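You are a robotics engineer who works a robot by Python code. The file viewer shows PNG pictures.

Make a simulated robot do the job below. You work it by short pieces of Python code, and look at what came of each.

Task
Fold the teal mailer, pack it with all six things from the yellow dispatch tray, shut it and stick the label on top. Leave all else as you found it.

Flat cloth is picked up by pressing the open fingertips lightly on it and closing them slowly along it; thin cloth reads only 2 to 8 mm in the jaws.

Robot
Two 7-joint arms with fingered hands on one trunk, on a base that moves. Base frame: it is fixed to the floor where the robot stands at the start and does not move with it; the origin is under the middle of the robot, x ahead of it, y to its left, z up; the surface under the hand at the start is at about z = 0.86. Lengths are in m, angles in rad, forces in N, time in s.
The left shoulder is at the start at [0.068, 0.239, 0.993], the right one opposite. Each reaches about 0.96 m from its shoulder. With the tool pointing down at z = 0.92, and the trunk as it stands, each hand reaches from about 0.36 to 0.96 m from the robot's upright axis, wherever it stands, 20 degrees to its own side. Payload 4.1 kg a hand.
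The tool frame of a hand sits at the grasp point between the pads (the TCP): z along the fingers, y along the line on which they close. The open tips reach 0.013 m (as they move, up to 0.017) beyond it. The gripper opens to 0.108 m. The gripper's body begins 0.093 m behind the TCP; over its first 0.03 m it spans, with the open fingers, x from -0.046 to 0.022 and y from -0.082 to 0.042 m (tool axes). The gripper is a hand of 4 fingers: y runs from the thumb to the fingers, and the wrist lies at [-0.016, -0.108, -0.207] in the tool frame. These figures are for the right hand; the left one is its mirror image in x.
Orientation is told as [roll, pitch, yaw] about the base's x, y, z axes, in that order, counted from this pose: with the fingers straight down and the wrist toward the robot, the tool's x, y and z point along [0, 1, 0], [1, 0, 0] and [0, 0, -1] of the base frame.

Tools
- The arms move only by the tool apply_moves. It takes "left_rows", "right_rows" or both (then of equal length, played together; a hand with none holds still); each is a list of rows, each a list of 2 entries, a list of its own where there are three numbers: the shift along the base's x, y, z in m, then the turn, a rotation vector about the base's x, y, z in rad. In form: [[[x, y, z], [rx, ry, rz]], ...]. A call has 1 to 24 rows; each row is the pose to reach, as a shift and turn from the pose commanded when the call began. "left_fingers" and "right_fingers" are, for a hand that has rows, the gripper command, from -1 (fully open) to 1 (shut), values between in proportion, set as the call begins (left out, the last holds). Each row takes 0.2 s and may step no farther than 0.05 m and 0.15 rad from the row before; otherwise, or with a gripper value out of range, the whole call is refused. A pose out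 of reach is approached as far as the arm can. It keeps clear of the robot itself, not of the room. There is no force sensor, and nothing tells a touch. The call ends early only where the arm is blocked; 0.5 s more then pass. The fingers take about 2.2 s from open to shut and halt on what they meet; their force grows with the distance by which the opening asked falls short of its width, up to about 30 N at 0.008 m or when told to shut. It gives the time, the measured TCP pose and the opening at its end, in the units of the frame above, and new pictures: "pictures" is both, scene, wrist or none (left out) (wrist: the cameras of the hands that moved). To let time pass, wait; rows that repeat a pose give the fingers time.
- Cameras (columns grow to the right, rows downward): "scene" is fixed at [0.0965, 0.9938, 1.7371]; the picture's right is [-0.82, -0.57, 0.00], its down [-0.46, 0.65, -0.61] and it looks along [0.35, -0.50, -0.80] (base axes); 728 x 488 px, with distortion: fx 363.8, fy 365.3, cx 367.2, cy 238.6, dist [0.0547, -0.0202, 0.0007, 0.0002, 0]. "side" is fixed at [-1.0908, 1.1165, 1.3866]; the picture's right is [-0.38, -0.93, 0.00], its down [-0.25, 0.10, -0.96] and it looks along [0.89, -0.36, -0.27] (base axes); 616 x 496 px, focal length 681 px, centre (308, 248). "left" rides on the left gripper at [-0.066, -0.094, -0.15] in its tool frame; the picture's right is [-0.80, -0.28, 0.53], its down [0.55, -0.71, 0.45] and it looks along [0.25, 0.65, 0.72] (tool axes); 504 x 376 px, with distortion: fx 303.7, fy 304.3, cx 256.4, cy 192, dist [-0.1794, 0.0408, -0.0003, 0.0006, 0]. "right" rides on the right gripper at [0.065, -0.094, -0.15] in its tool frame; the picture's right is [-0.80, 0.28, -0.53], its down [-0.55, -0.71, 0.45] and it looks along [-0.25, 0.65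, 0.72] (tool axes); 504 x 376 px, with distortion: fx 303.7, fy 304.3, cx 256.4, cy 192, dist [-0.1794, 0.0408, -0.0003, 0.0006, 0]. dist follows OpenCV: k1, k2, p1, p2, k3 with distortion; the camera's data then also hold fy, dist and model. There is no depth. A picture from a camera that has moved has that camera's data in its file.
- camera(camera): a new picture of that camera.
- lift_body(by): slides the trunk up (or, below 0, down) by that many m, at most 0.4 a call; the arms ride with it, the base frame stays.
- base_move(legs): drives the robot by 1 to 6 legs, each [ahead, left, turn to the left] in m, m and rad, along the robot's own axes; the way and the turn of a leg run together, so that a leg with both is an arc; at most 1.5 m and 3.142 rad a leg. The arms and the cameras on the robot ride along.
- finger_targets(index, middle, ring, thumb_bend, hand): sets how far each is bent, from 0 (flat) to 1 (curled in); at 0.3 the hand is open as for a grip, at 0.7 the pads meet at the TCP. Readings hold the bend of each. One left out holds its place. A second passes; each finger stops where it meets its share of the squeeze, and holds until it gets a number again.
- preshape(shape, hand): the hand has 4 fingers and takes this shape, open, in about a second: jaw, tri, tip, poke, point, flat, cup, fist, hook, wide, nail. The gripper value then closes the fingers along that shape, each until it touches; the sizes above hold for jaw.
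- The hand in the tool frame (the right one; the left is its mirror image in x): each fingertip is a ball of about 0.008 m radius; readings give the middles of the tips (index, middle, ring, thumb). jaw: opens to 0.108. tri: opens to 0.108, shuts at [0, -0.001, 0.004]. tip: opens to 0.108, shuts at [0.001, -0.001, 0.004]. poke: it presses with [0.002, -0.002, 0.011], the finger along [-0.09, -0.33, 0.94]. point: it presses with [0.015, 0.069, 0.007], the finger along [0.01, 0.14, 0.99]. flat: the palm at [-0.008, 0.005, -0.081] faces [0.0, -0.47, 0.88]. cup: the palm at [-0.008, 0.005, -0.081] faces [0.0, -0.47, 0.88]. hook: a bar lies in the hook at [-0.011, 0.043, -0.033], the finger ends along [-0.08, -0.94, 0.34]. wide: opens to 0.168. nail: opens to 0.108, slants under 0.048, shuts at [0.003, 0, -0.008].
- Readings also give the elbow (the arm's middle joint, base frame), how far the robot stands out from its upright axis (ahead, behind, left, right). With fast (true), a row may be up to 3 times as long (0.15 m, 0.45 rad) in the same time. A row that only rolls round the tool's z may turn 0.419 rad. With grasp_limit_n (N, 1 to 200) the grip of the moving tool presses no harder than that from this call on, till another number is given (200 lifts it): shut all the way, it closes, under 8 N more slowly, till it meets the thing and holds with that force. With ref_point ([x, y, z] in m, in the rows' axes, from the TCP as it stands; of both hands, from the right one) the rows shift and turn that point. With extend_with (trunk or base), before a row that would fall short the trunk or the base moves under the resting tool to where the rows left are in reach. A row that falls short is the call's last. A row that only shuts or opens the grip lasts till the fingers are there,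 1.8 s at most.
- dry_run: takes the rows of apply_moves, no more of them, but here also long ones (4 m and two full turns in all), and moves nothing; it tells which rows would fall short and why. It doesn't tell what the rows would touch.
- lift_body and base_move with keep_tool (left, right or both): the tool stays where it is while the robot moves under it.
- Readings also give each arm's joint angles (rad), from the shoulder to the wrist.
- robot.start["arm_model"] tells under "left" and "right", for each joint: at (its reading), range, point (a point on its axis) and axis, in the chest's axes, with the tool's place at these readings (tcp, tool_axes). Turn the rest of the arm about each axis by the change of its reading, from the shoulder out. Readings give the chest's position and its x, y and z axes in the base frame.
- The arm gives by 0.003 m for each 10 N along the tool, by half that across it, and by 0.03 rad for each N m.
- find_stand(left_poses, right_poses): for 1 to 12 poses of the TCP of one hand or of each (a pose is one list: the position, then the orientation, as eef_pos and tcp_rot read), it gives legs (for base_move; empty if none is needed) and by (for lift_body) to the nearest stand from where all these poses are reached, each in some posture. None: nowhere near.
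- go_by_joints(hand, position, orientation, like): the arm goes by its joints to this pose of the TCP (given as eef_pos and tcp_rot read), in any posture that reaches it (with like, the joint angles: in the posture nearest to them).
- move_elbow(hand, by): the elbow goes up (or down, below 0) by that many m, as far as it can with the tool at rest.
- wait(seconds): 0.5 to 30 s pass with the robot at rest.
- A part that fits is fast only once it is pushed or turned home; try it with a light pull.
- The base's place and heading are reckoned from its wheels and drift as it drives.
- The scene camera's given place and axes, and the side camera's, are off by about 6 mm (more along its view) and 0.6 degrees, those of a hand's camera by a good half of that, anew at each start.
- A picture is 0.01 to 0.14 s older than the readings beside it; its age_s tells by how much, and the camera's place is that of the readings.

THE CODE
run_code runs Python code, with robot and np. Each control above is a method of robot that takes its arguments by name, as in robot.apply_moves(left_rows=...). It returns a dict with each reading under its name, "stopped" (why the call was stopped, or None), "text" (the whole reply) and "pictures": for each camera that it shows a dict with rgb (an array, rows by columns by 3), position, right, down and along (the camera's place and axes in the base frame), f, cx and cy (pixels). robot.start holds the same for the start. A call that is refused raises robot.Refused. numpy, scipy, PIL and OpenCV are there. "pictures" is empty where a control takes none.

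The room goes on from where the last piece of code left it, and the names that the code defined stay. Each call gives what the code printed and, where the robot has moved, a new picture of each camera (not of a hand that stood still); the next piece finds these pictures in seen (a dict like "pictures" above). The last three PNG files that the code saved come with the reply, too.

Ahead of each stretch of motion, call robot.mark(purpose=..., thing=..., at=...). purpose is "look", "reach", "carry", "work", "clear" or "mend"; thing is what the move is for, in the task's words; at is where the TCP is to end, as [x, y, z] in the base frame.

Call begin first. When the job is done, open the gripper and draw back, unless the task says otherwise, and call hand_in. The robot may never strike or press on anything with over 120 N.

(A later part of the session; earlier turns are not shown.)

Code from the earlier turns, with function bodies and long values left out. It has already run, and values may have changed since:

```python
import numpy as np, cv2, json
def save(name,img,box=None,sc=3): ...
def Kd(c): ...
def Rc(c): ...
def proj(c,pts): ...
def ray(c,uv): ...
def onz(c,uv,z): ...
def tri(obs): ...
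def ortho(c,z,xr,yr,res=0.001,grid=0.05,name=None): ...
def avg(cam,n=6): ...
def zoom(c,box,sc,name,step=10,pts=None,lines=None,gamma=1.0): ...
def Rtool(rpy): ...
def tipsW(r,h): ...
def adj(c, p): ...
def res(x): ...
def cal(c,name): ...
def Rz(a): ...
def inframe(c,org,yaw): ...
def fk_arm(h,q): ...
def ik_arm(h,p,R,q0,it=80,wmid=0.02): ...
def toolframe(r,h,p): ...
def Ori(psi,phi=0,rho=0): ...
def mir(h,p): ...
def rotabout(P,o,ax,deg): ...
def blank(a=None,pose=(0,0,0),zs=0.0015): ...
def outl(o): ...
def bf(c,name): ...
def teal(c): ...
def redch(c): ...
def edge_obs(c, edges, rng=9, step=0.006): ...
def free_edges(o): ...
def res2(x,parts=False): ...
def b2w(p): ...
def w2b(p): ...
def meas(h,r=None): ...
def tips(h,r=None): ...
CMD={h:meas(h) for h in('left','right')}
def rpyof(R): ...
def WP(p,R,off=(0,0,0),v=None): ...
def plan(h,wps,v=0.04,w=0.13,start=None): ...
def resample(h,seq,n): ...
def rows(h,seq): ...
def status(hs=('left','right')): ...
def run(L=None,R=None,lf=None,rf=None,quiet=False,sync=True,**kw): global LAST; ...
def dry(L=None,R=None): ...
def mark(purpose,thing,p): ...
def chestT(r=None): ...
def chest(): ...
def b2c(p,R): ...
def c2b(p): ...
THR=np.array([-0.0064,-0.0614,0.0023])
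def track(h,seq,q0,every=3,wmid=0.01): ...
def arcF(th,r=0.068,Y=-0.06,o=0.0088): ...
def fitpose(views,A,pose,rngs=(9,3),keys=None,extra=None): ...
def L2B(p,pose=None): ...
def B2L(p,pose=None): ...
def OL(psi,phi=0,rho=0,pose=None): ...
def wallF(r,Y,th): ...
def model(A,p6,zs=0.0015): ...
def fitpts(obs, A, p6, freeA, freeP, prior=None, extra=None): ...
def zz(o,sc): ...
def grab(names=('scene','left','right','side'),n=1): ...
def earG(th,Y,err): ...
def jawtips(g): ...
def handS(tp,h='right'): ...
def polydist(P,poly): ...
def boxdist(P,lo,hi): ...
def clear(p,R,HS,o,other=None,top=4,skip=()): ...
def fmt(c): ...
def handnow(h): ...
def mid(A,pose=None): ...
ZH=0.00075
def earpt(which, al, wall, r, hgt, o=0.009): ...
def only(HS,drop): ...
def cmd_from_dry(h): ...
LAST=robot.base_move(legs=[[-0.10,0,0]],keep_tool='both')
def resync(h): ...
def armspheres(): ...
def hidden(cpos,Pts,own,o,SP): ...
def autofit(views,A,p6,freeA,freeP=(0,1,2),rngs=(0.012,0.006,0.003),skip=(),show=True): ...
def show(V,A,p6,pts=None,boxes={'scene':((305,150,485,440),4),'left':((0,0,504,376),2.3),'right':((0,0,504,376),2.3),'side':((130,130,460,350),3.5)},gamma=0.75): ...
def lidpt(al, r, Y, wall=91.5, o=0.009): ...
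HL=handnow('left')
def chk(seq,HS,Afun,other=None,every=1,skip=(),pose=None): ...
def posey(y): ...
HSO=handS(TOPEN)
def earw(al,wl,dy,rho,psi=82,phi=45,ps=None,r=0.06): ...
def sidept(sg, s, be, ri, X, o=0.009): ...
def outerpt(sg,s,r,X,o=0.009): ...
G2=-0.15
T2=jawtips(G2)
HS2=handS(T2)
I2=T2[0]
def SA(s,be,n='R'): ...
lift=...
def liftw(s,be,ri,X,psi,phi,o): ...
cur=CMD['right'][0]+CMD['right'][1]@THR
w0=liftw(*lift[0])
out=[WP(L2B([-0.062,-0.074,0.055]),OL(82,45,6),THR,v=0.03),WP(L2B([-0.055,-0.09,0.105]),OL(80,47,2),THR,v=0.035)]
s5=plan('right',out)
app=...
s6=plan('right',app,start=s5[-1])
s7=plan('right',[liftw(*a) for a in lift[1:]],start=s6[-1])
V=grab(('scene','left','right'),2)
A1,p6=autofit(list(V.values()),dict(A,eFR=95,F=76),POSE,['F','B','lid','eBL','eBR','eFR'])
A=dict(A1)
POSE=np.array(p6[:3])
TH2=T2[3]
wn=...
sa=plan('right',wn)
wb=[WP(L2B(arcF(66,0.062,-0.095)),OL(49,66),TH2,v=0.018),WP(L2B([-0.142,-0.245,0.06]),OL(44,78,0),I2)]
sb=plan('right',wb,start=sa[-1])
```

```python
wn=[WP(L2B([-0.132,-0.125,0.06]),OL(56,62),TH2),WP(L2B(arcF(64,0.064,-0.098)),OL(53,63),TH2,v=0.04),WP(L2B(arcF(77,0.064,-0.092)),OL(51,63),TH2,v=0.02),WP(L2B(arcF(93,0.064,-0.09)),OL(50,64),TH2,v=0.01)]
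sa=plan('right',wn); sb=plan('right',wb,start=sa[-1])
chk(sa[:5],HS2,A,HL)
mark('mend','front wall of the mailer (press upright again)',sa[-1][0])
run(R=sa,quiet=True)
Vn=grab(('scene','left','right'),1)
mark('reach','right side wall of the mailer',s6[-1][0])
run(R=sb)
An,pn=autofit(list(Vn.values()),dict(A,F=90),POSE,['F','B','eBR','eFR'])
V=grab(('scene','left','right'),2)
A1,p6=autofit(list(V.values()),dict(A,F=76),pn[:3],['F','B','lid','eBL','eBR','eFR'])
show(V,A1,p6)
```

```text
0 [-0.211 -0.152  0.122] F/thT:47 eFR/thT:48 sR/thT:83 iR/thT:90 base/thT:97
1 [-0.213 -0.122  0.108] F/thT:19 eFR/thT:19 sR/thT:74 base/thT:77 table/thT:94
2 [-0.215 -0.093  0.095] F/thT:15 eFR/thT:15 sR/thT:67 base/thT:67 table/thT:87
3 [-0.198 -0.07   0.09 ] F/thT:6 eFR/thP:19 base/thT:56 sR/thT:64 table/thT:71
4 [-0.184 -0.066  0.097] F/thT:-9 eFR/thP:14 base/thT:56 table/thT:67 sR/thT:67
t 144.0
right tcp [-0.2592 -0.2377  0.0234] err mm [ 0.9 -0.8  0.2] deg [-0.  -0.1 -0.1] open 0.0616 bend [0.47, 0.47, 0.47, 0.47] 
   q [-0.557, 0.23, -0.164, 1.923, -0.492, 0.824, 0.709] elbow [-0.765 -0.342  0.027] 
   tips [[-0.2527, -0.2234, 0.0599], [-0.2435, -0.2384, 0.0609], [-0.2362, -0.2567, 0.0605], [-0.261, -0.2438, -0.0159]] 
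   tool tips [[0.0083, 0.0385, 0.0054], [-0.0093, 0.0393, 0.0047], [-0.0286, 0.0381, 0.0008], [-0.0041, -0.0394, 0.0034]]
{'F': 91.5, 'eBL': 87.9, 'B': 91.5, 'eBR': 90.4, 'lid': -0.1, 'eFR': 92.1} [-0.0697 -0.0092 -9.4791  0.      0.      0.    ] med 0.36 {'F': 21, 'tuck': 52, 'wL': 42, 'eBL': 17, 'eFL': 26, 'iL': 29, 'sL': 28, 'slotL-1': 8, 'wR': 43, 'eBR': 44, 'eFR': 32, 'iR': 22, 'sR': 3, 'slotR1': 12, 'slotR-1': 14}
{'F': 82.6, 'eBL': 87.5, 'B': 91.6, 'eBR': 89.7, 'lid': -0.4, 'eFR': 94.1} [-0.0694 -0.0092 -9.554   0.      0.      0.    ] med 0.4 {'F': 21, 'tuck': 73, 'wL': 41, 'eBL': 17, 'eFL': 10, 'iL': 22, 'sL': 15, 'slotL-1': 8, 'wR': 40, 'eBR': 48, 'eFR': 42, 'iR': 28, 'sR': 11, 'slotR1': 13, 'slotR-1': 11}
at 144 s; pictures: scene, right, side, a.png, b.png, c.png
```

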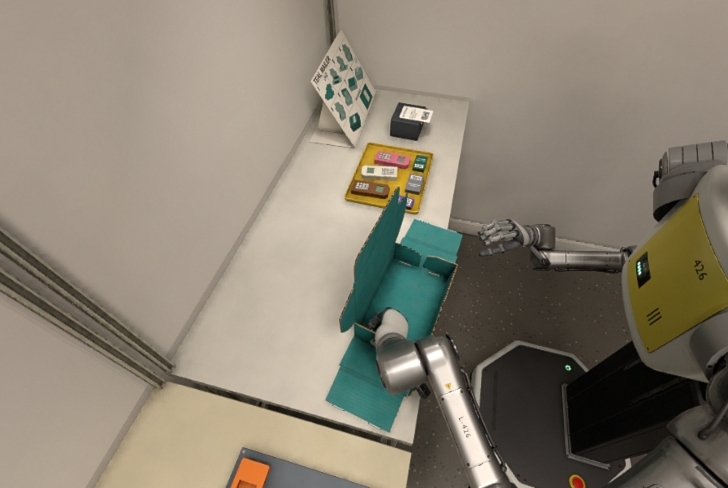

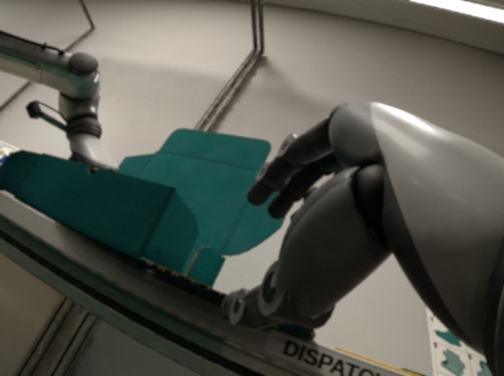

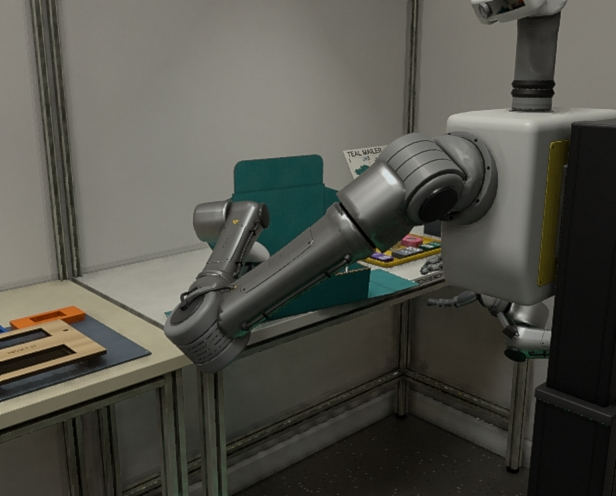

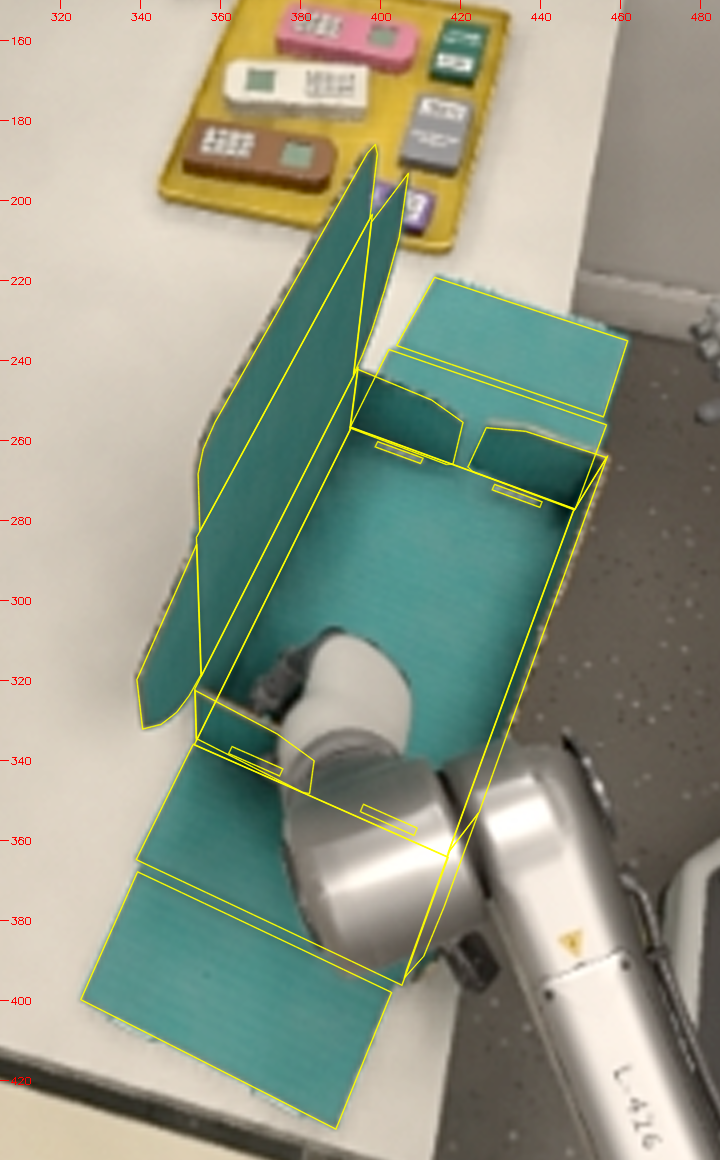

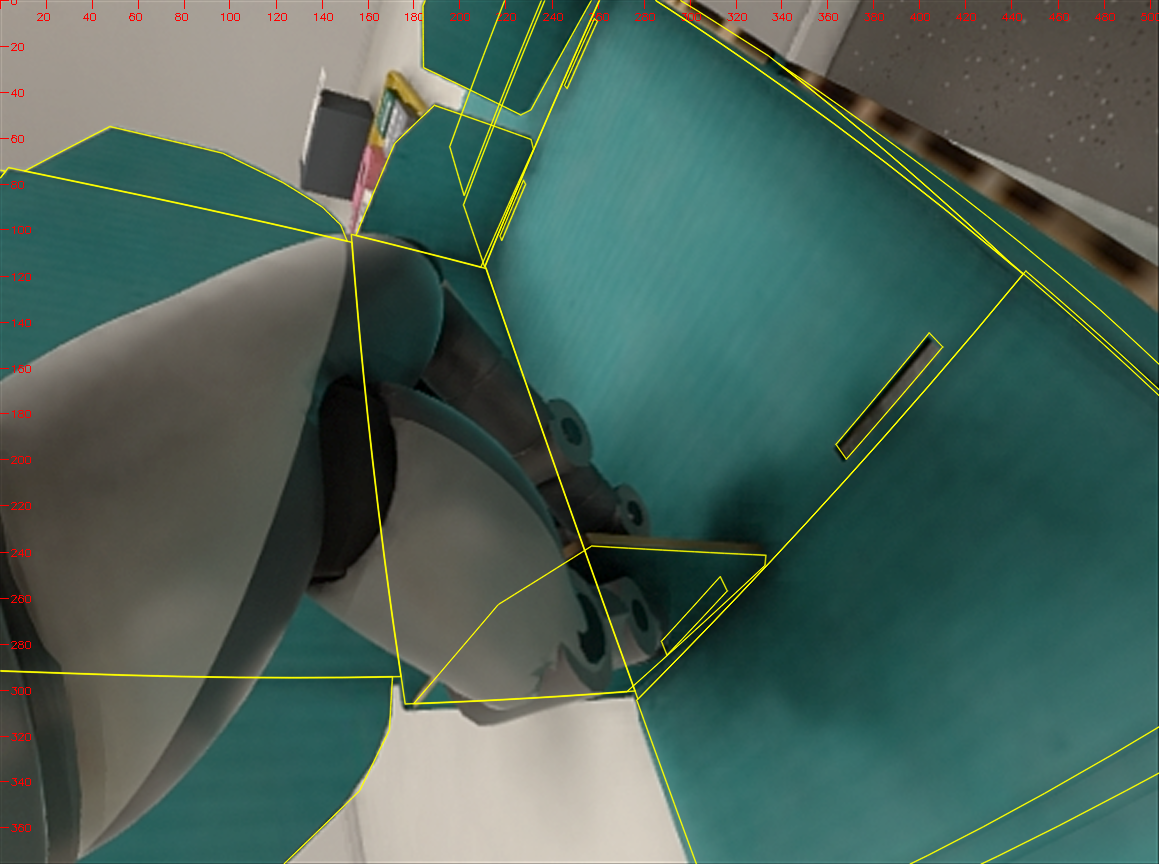

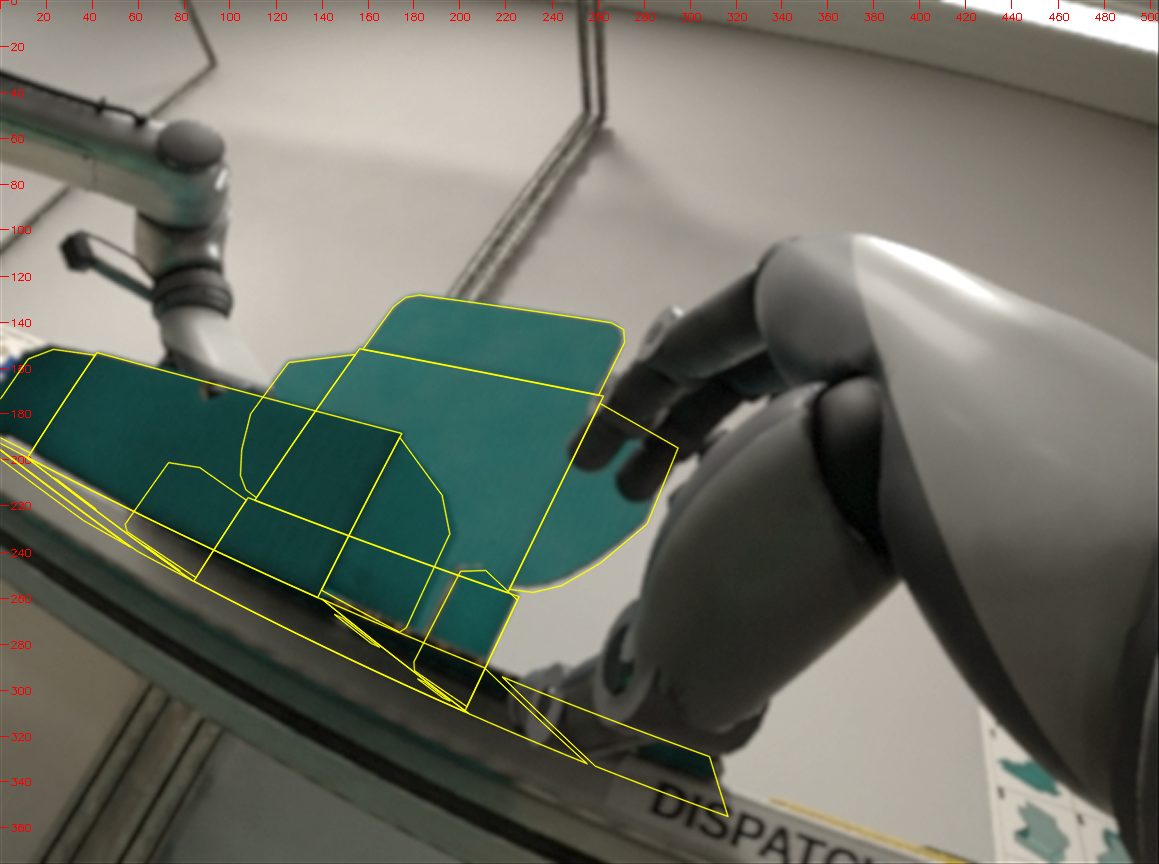

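```python
A=dict(A1); POSE=np.array(p6[:3])
lift=[(0,0,0.048,-0.066,40,88,0.022),(10,4,0.05,-0.063,42,85,0.012),(22,11,0.052,-0.058,48,80,0.009),(35,19,0.054,-0.050,57,74,0.009),(50,28,0.055,-0.040,68,68,0.009),(62,45,0.055,-0.030,79,63,0.009)]
w0=liftw(*lift[0])
app=[WP(L2B([-0.122,-0.268,-0.005]),OL(41,85,0),I2),WP(L2B([-0.10,-0.268,-0.031]),OL(40,88,0),I2),WP(w0[0]+[0,0,-0.009],w0[1],I2,v=0.02)]
s6=plan('right',app); chk(s6,HS2,A,HL)
s7=plan('right',[liftw(*a) for a in lift[1:5]],start=s6[-1]); print(len(s7))
dry(R=s6+s7)
ok=run(R=s6,quiet=True)
mark('work','right side wall of the mailer (fold up)',s7[-1][0])
if ok: run(R=s7)
V=grab(('scene','left','right'),2)
A1,p6=autofit(list(V.values()),dict(A,**SA(50,28)),POSE,['F','B','lid','eBR','eFR','sR','s2R'],rngs=(0.02,0.012,0.006,0.003))
show(V,A1,p6)
```

```text
0 [-0.248 -0.25  -0.01 ] iR/ringT:36 sR/idxT:63 table/ringT:76 F/idxT:125 eFR/idxT:125
1 [-0.237 -0.264 -0.043] iR/ringT:16 sR/idxT:59 table/ringT:61 base/idxT:132 F/idxT:135
2 [-0.213 -0.267 -0.069] iR/ringM:20 table/ringT:40 sR/idxT:58 base/idxT:131 F/idxT:134
3 [-0.196 -0.268 -0.069] iR/midM:9 table/ringT:23 sR/idxT:55 base/idxT:129 tray/ringT:130
4 [-0.179 -0.269 -0.069] iR/midP:0 table/ringT:7 sR/idxT:54 tray/ringT:114 base/idxT:127
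8
every row is in reach
right fingertips at the last pose, as now bent (base frame): [[0.278, 0.366, 0.977], [0.296, 0.363, 0.978], [0.313, 0.356, 0.98], [0.284, 0.334, 0.907]]
t 147.6
right tcp [-0.1438 -0.2244  0.0841] err mm [2. 1. 0.] deg [-0.1 -0.1 -0.2] open 0.0615 bend [0.47, 0.47, 0.47, 0.47] 
   q [-0.072, 0.75, -0.384, 1.841, -0.325, 0.677, 1.021] elbow [-0.576 -0.524  0.072] 
   tips [[-0.1425, -0.2045, 0.1183], [-0.1254, -0.2137, 0.1183], [-0.1117, -0.2266, 0.1192], [-0.1464, -0.2365, 0.0463]] 
   tool tips [[0.0093, 0.0384, 0.0035], [-0.0101, 0.0387, 0.0046], [-0.0286, 0.0381, 0.0008], [-0.0041, -0.0394, 0.0034]]
{'F': 84.2, 'eBL': 87.5, 'B': 89.6, 'eBR': 85.5, 'lid': 1.8, 'eFR': 82.4, 'sR': 58.6, 's1R': 14.0, 's2R': -9.8} [-0.0696 -0.0071 -8.8401  0.      0.      0.    ] med 0.46 {'F': 23, 'tuck': 53, 'wL': 46, 'eBL': 15, 'eFL': 14, 'iL': 18, 'sL': 15, 'slotL-1': 8, 'wR': 32, 'eBR': 16, 'eFR': 17, 'iR': 33, 'sR': 11, 'slotR-1': 1}
at 148 s; pictures: scene, right, side, a.png, b.png, c.png
```

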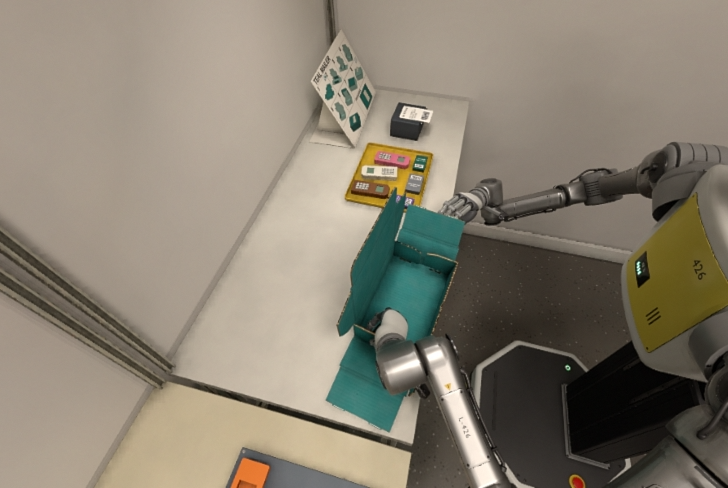

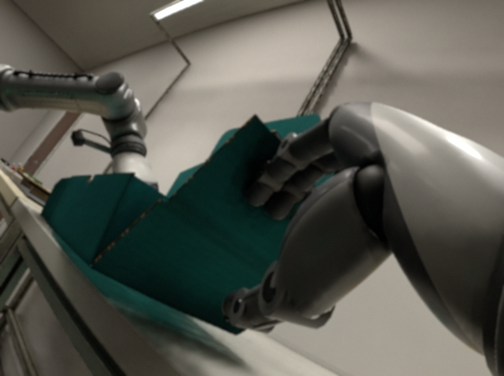

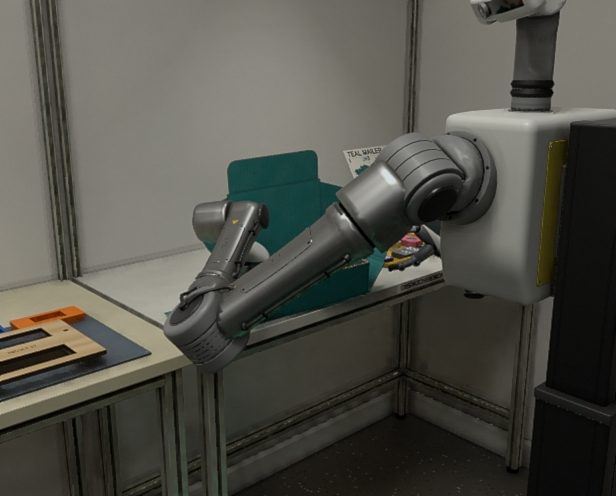

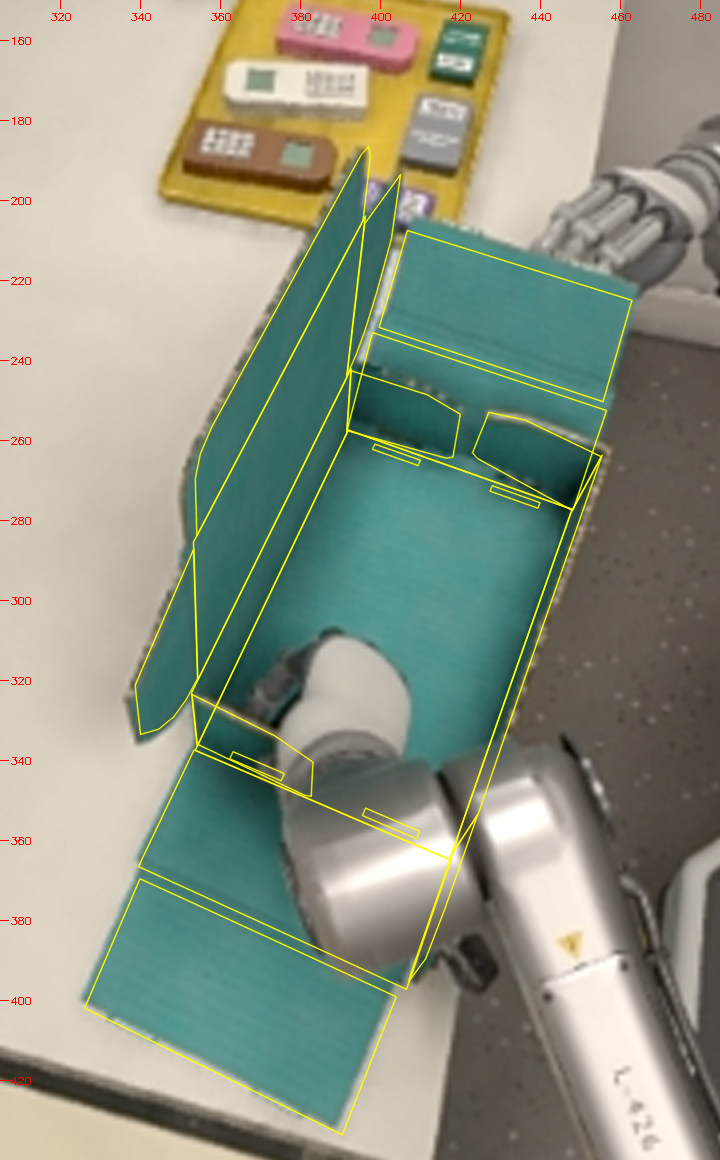

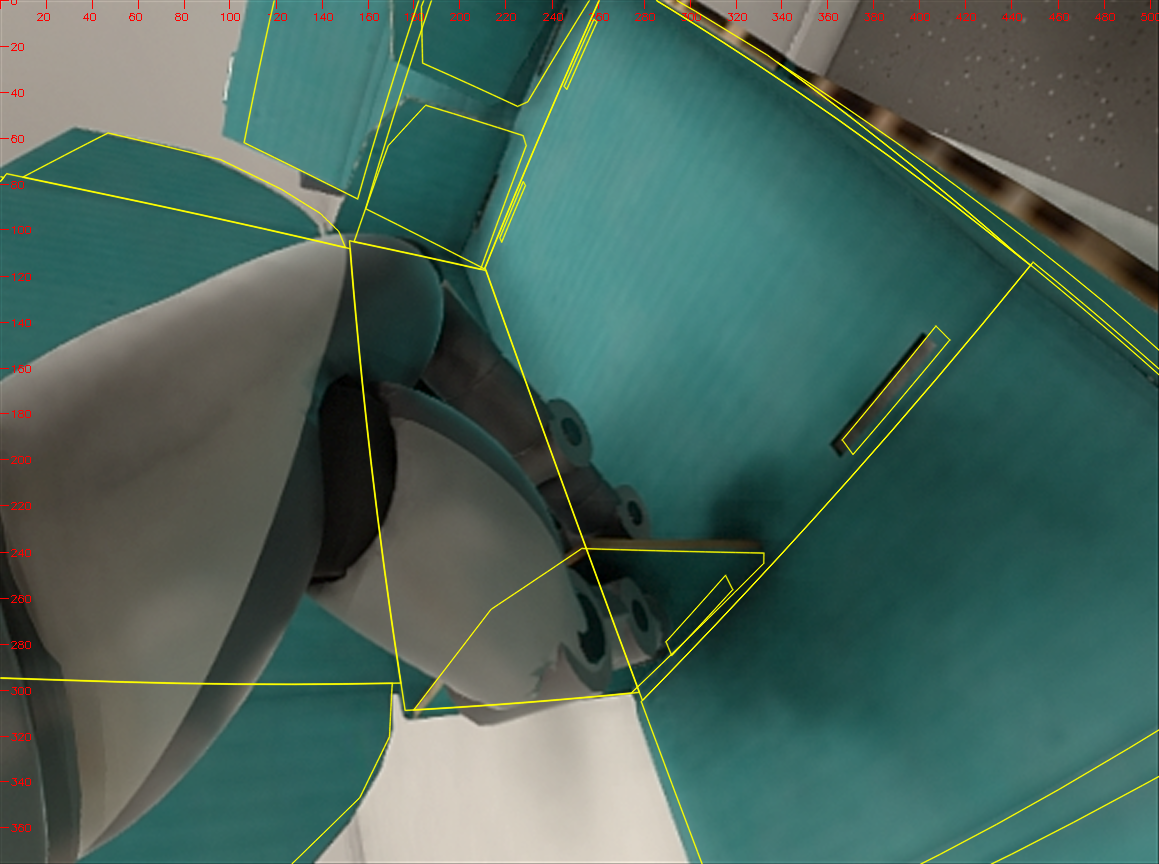

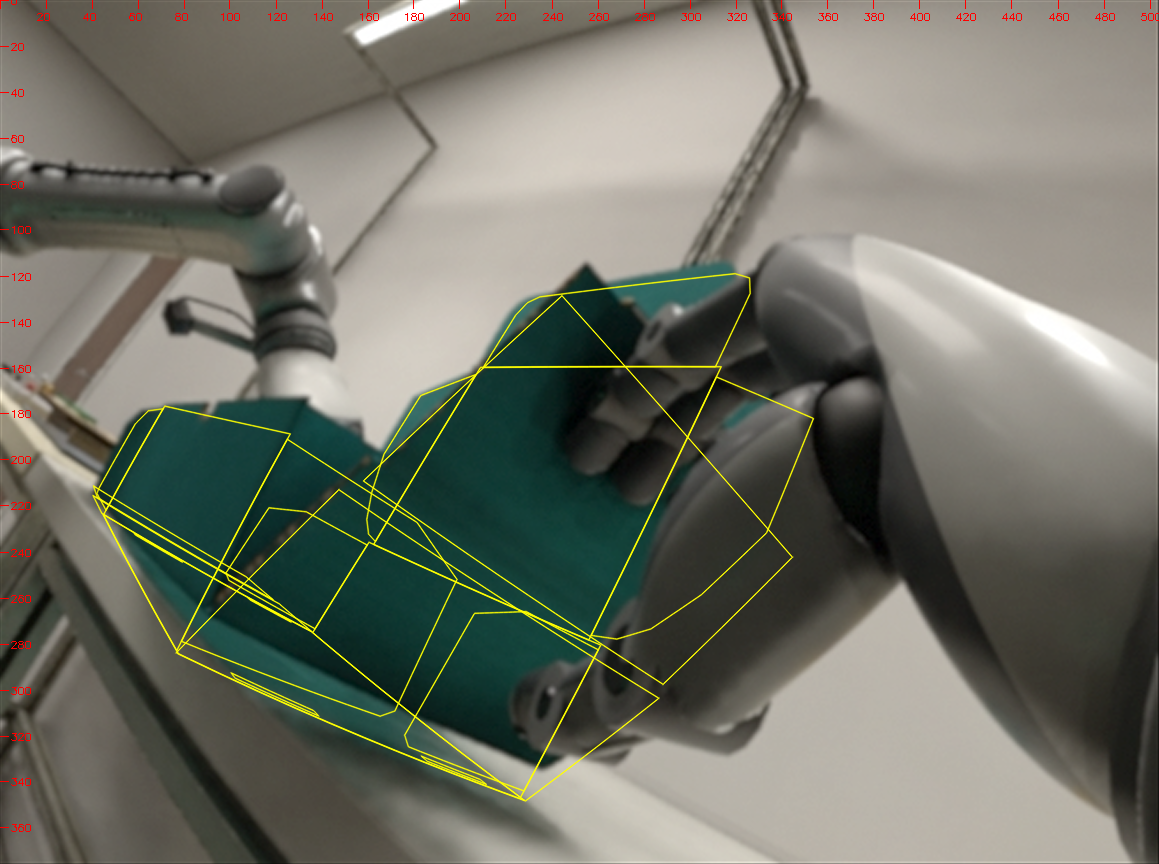

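```python
A1,p6=autofit(list(V.values()),dict(A,**SA(55,8)),list(POSE)+[0.007,-3,0],['F','B','lid','eBR','eFR','sR','s1R','sL'],freeP=(0,1,2,3,4,5),rngs=(0.012,0.008,0.005,0.003))
show(V,A1,p6)
```

```text
{'F': 82.3, 'eBL': 87.5, 'B': 91.3, 'eBR': 91.3, 'lid': -0.1, 'eFR': 93.5, 'sR': 49.2, 's1R': 13.1, 's2R': 4.0, 'sL': 5.1} [-0.0691 -0.0097 -9.1888  0.006  -2.9585 -0.0935] med 0.3 {'F': 14, 'tuck': 54, 'wL': 44, 'eBL': 17, 'eFL': 8, 'iL': 21, 'sL': 15, 'slotL-1': 8, 'wR': 39, 'eBR': 36, 'eFR': 27, 'iR': 48, 'sR': 17, 'slotR1': 12, 'slotR-1': 7}
at 148 s; pictures: a.png, b.png, c.png
```

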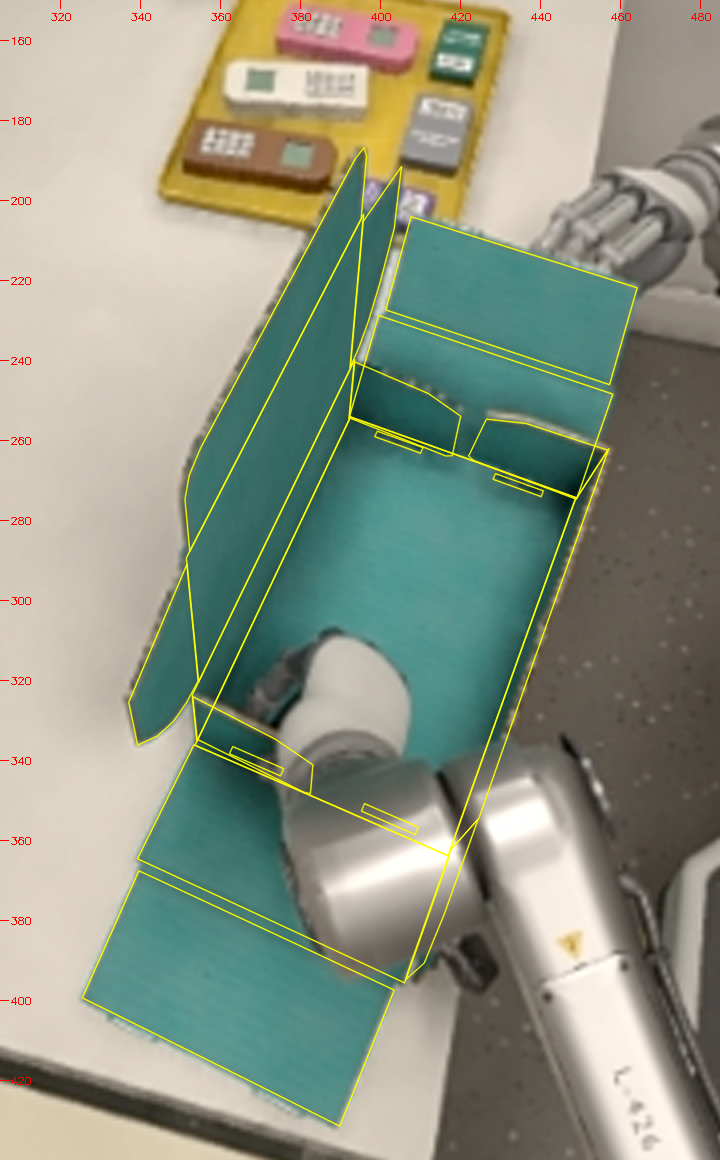

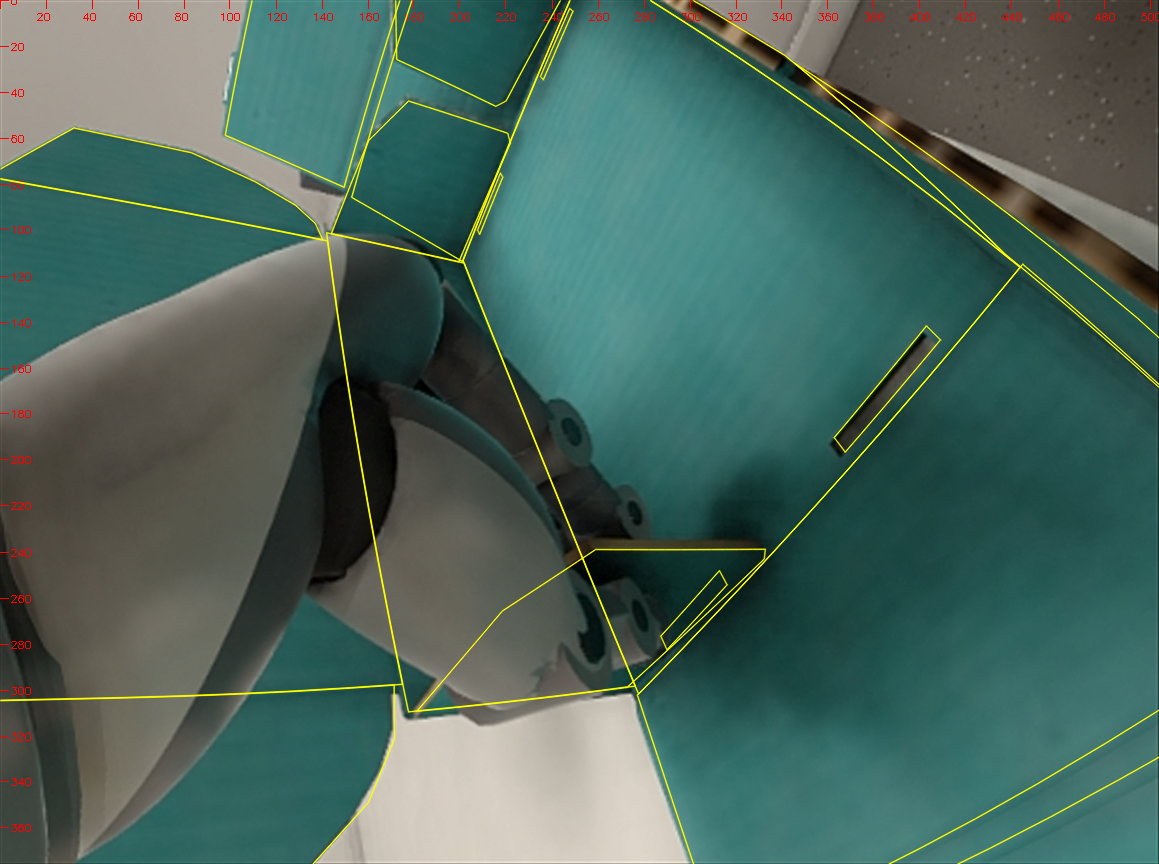

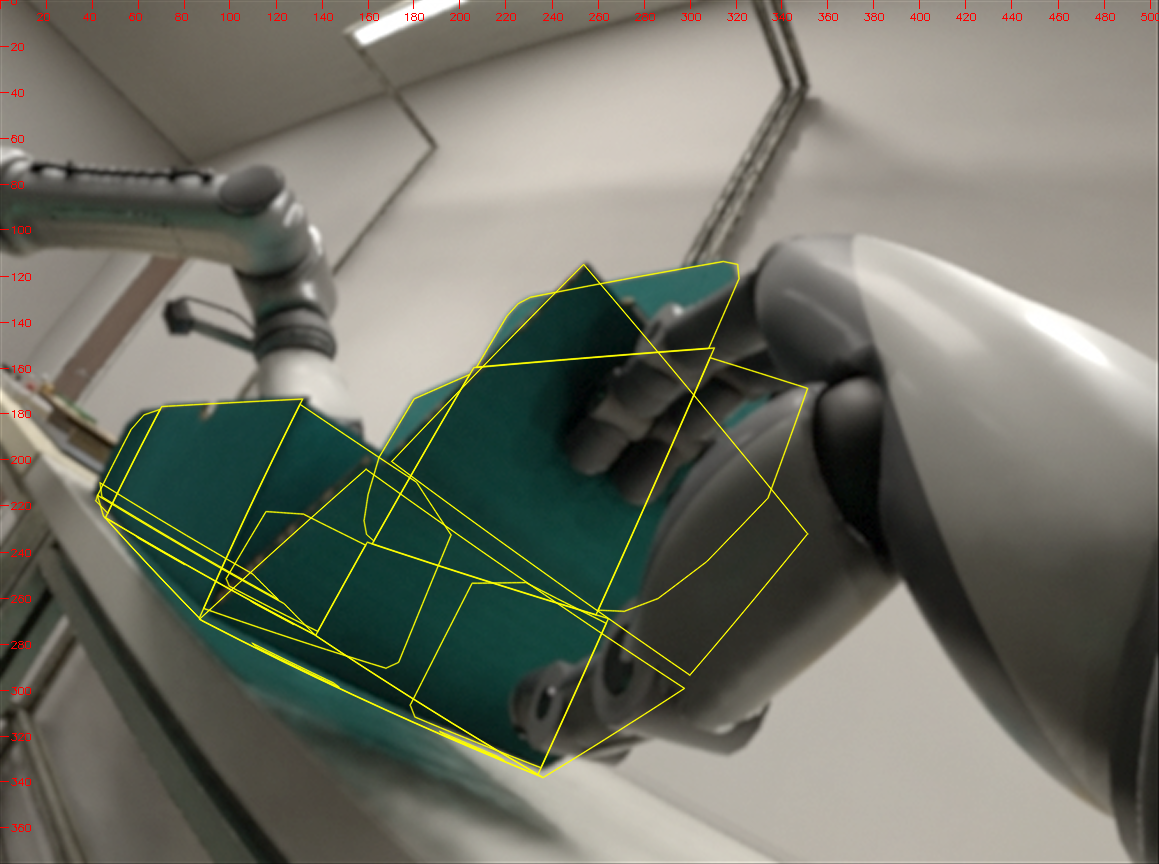

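```python
A=dict(A1); A['sL']=0; POSE=np.array([-0.0691,-0.0097,-9.2])
T2=np.array(LAST['right_fingertips']); T2=(T2+jawtips(G2))/2; I2=T2[0]; TH2=T2[3]; HS2=handS(T2)
def pivw(s,be,ri,X,tp,sg=-1,psi=90,uth=-0.009,phimax=62,v=0.02):
    f=sidept(sg,s,be,ri,X); D=np.hypot(tp[0,1]-tp[3,1],tp[0,2]-tp[3,2]); 
    def err(phi):
        R=Ori(-sg*psi,phi,0); m=np.array([-sg,1,1]); th=f+R@((tp[3]-tp[0])*m)
        n=rotabout(np.array([0,0,-1.]),np.zeros(3),[sg,0,0],s); return (th-[0,sg*0.1325,ZH])@n+uth
    from scipy.optimize import brentq
    phi=phimax if err(phimax)>0 else (brentq(err,0,phimax) if err(0)>0 else 0)
    return WP(L2B(f),OL(-sg*psi,phi,0),tp[0]*[-sg,1,1],v=v),phi
fold=[(64,25,0.052,-0.034,78,64),(77,40,0.054,-0.027,86,60),(86,55,0.055,-0.023,90,58),(90,72,0.055,-0.022,90,58),(90.5,90,0.055,-0.022,90,58),(90.5,102,0.056,-0.022,90,58)]
ws=[]
for s,be,ri,X,psi,pm in fold:
    w,phi=pivw(s,be,ri,X,T2,psi=psi,phimax=pm,v=0.022); ws.append(w); p=w[0]-w[1]@w[2]
    print(s,be,round(phi,1),B2L(w[0]).round(3),'th',B2L(p+w[1]@T2[3]).round(3),fmt(clear(p,w[1],HS2,mid(dict(A,**SA(s,be))),HL,top=7)))
s8=plan('right',ws); print(len(s8)); dry(R=s8)
```

```text
64 25 64 [-0.034 -0.178  0.129] th [-0.029 -0.215  0.06 ] iR/idxT:0 sR/thT:40 table/wrist:45 eFR/idxT:64 wR/ringT:72 eBR/ringT:80 F/idxT:84
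77 40 60 [-0.027 -0.133  0.135] th [-0.017 -0.173  0.069] iR/idxT:0 sR/thT:16 eFR/thT:39 eBR/thT:42 table/wrist:56 wR/ringP:58 lid/ringT:65
86 55 52.7 [-0.023 -0.099  0.126] th [-0.01  -0.146  0.065] iR/midT:0 sR/thT:0 eFR/thT:13 eBR/thT:15 wR/palm:44 lid/ringP:53 base/thT:57
90 72 37.3 [-0.022 -0.079  0.11 ] th [-0.009 -0.142  0.063] iR/midT:0 sR/thT:0 eFR/thT:9 eBR/thT:11 wR/palm:42 lid/palm:46 base/thT:54
90.5 90 28.3 [-0.022 -0.072  0.092] th [-0.009 -0.141  0.056] sR/thT:0 iR/idxT:0 eFR/thT:8 eBR/thT:10 wR/palm:42 lid/palm:43 base/thT:47
90.5 102 24.9 [-0.022 -0.07   0.08 ] th [-0.009 -0.141  0.048] sR/thT:0 iR/idxT:0 eFR/thT:8 eBR/thT:10 base/thT:39 table/thT:40 wR/palm:42
13
every row is in reach
right fingertips at the last pose, as now bent (base frame): [[0.271, 0.501, 0.939], [0.29, 0.506, 0.94], [0.308, 0.508, 0.942], [0.298, 0.435, 0.908]]
at 148 s; pictures: scene, side
```

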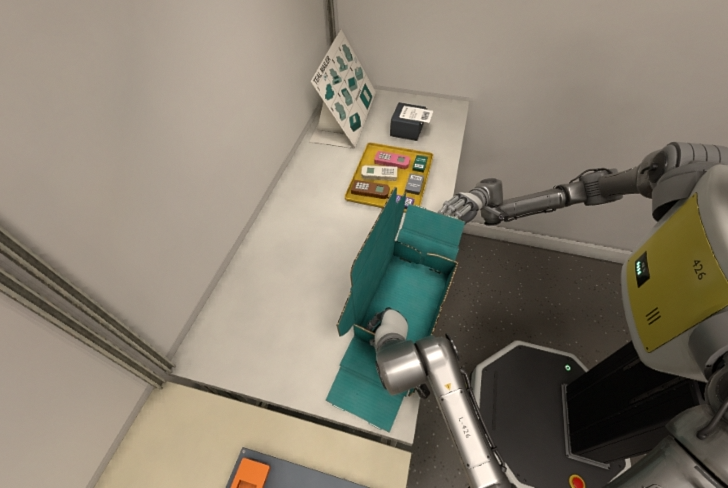

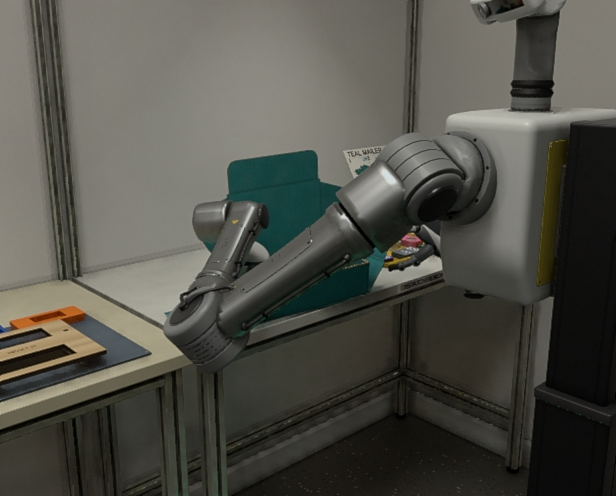

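```python
s8=plan('right',ws[:5])
mark('work','right side wall of the mailer (upright, inner wall over the ears)',s8[-1][0])
run(R=s8)
V=grab(('scene','left','right'),2)
A1,p6=autofit(list(V.values()),dict(A,**SA(90,90)),list(POSE)+[0.0,0,0],['F','B','lid','eBR','eFR','sR','s2R','sL'],freeP=(0,1,2,3,4,5),rngs=(0.012,0.008,0.005,0.003))
show(V,A1,p6)
```

```text
t 150.5
right tcp [-0.098  -0.1153  0.0773] err mm [ 1.5 -1.   0.1] deg [ 0.3  0.  -0.1] open 0.0639 bend [0.46, 0.45, 0.47, 0.47] 
   q [0.826, 1.058, -1.164, 1.749, -0.71, 0.527, 1.749] elbow [-0.337 -0.556  0.255] 
   tips [[-0.0997, -0.0783, 0.0908], [-0.0818, -0.0789, 0.0927], [-0.0643, -0.0866, 0.0948], [-0.0993, -0.1486, 0.0555]] 
   tool tips [[0.0077, 0.0383, 0.0054], [-0.0101, 0.0413, 0.0049], [-0.0286, 0.0381, 0.0008], [-0.0041, -0.0394, 0.0034]]
{'F': 85.2, 'eBL': 87.5, 'B': 90.3, 'eBR': 87.1, 'lid': -1.1, 'eFR': 83.0, 'sR': 89.8, 's1R': 45.0, 's2R': 43.1, 'sL': 1.3} [-0.0684 -0.0108 -9.0076 -0.0001 -0.1261 -0.7487] med 0.34 {'F': 20, 'tuck': 43, 'wL': 31, 'eBL': 15, 'eFL': 3, 'iL': 37, 'sL': 15, 'slotL-1': 8, 'wR': 47, 'eBR': 16, 'eFR': 19, 'iR': 13, 'sR': 11, 'slotR1': 6, 'slotR-1': 4}
at 150 s; pictures: scene, right, side, a.png, b.png, c.png
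```

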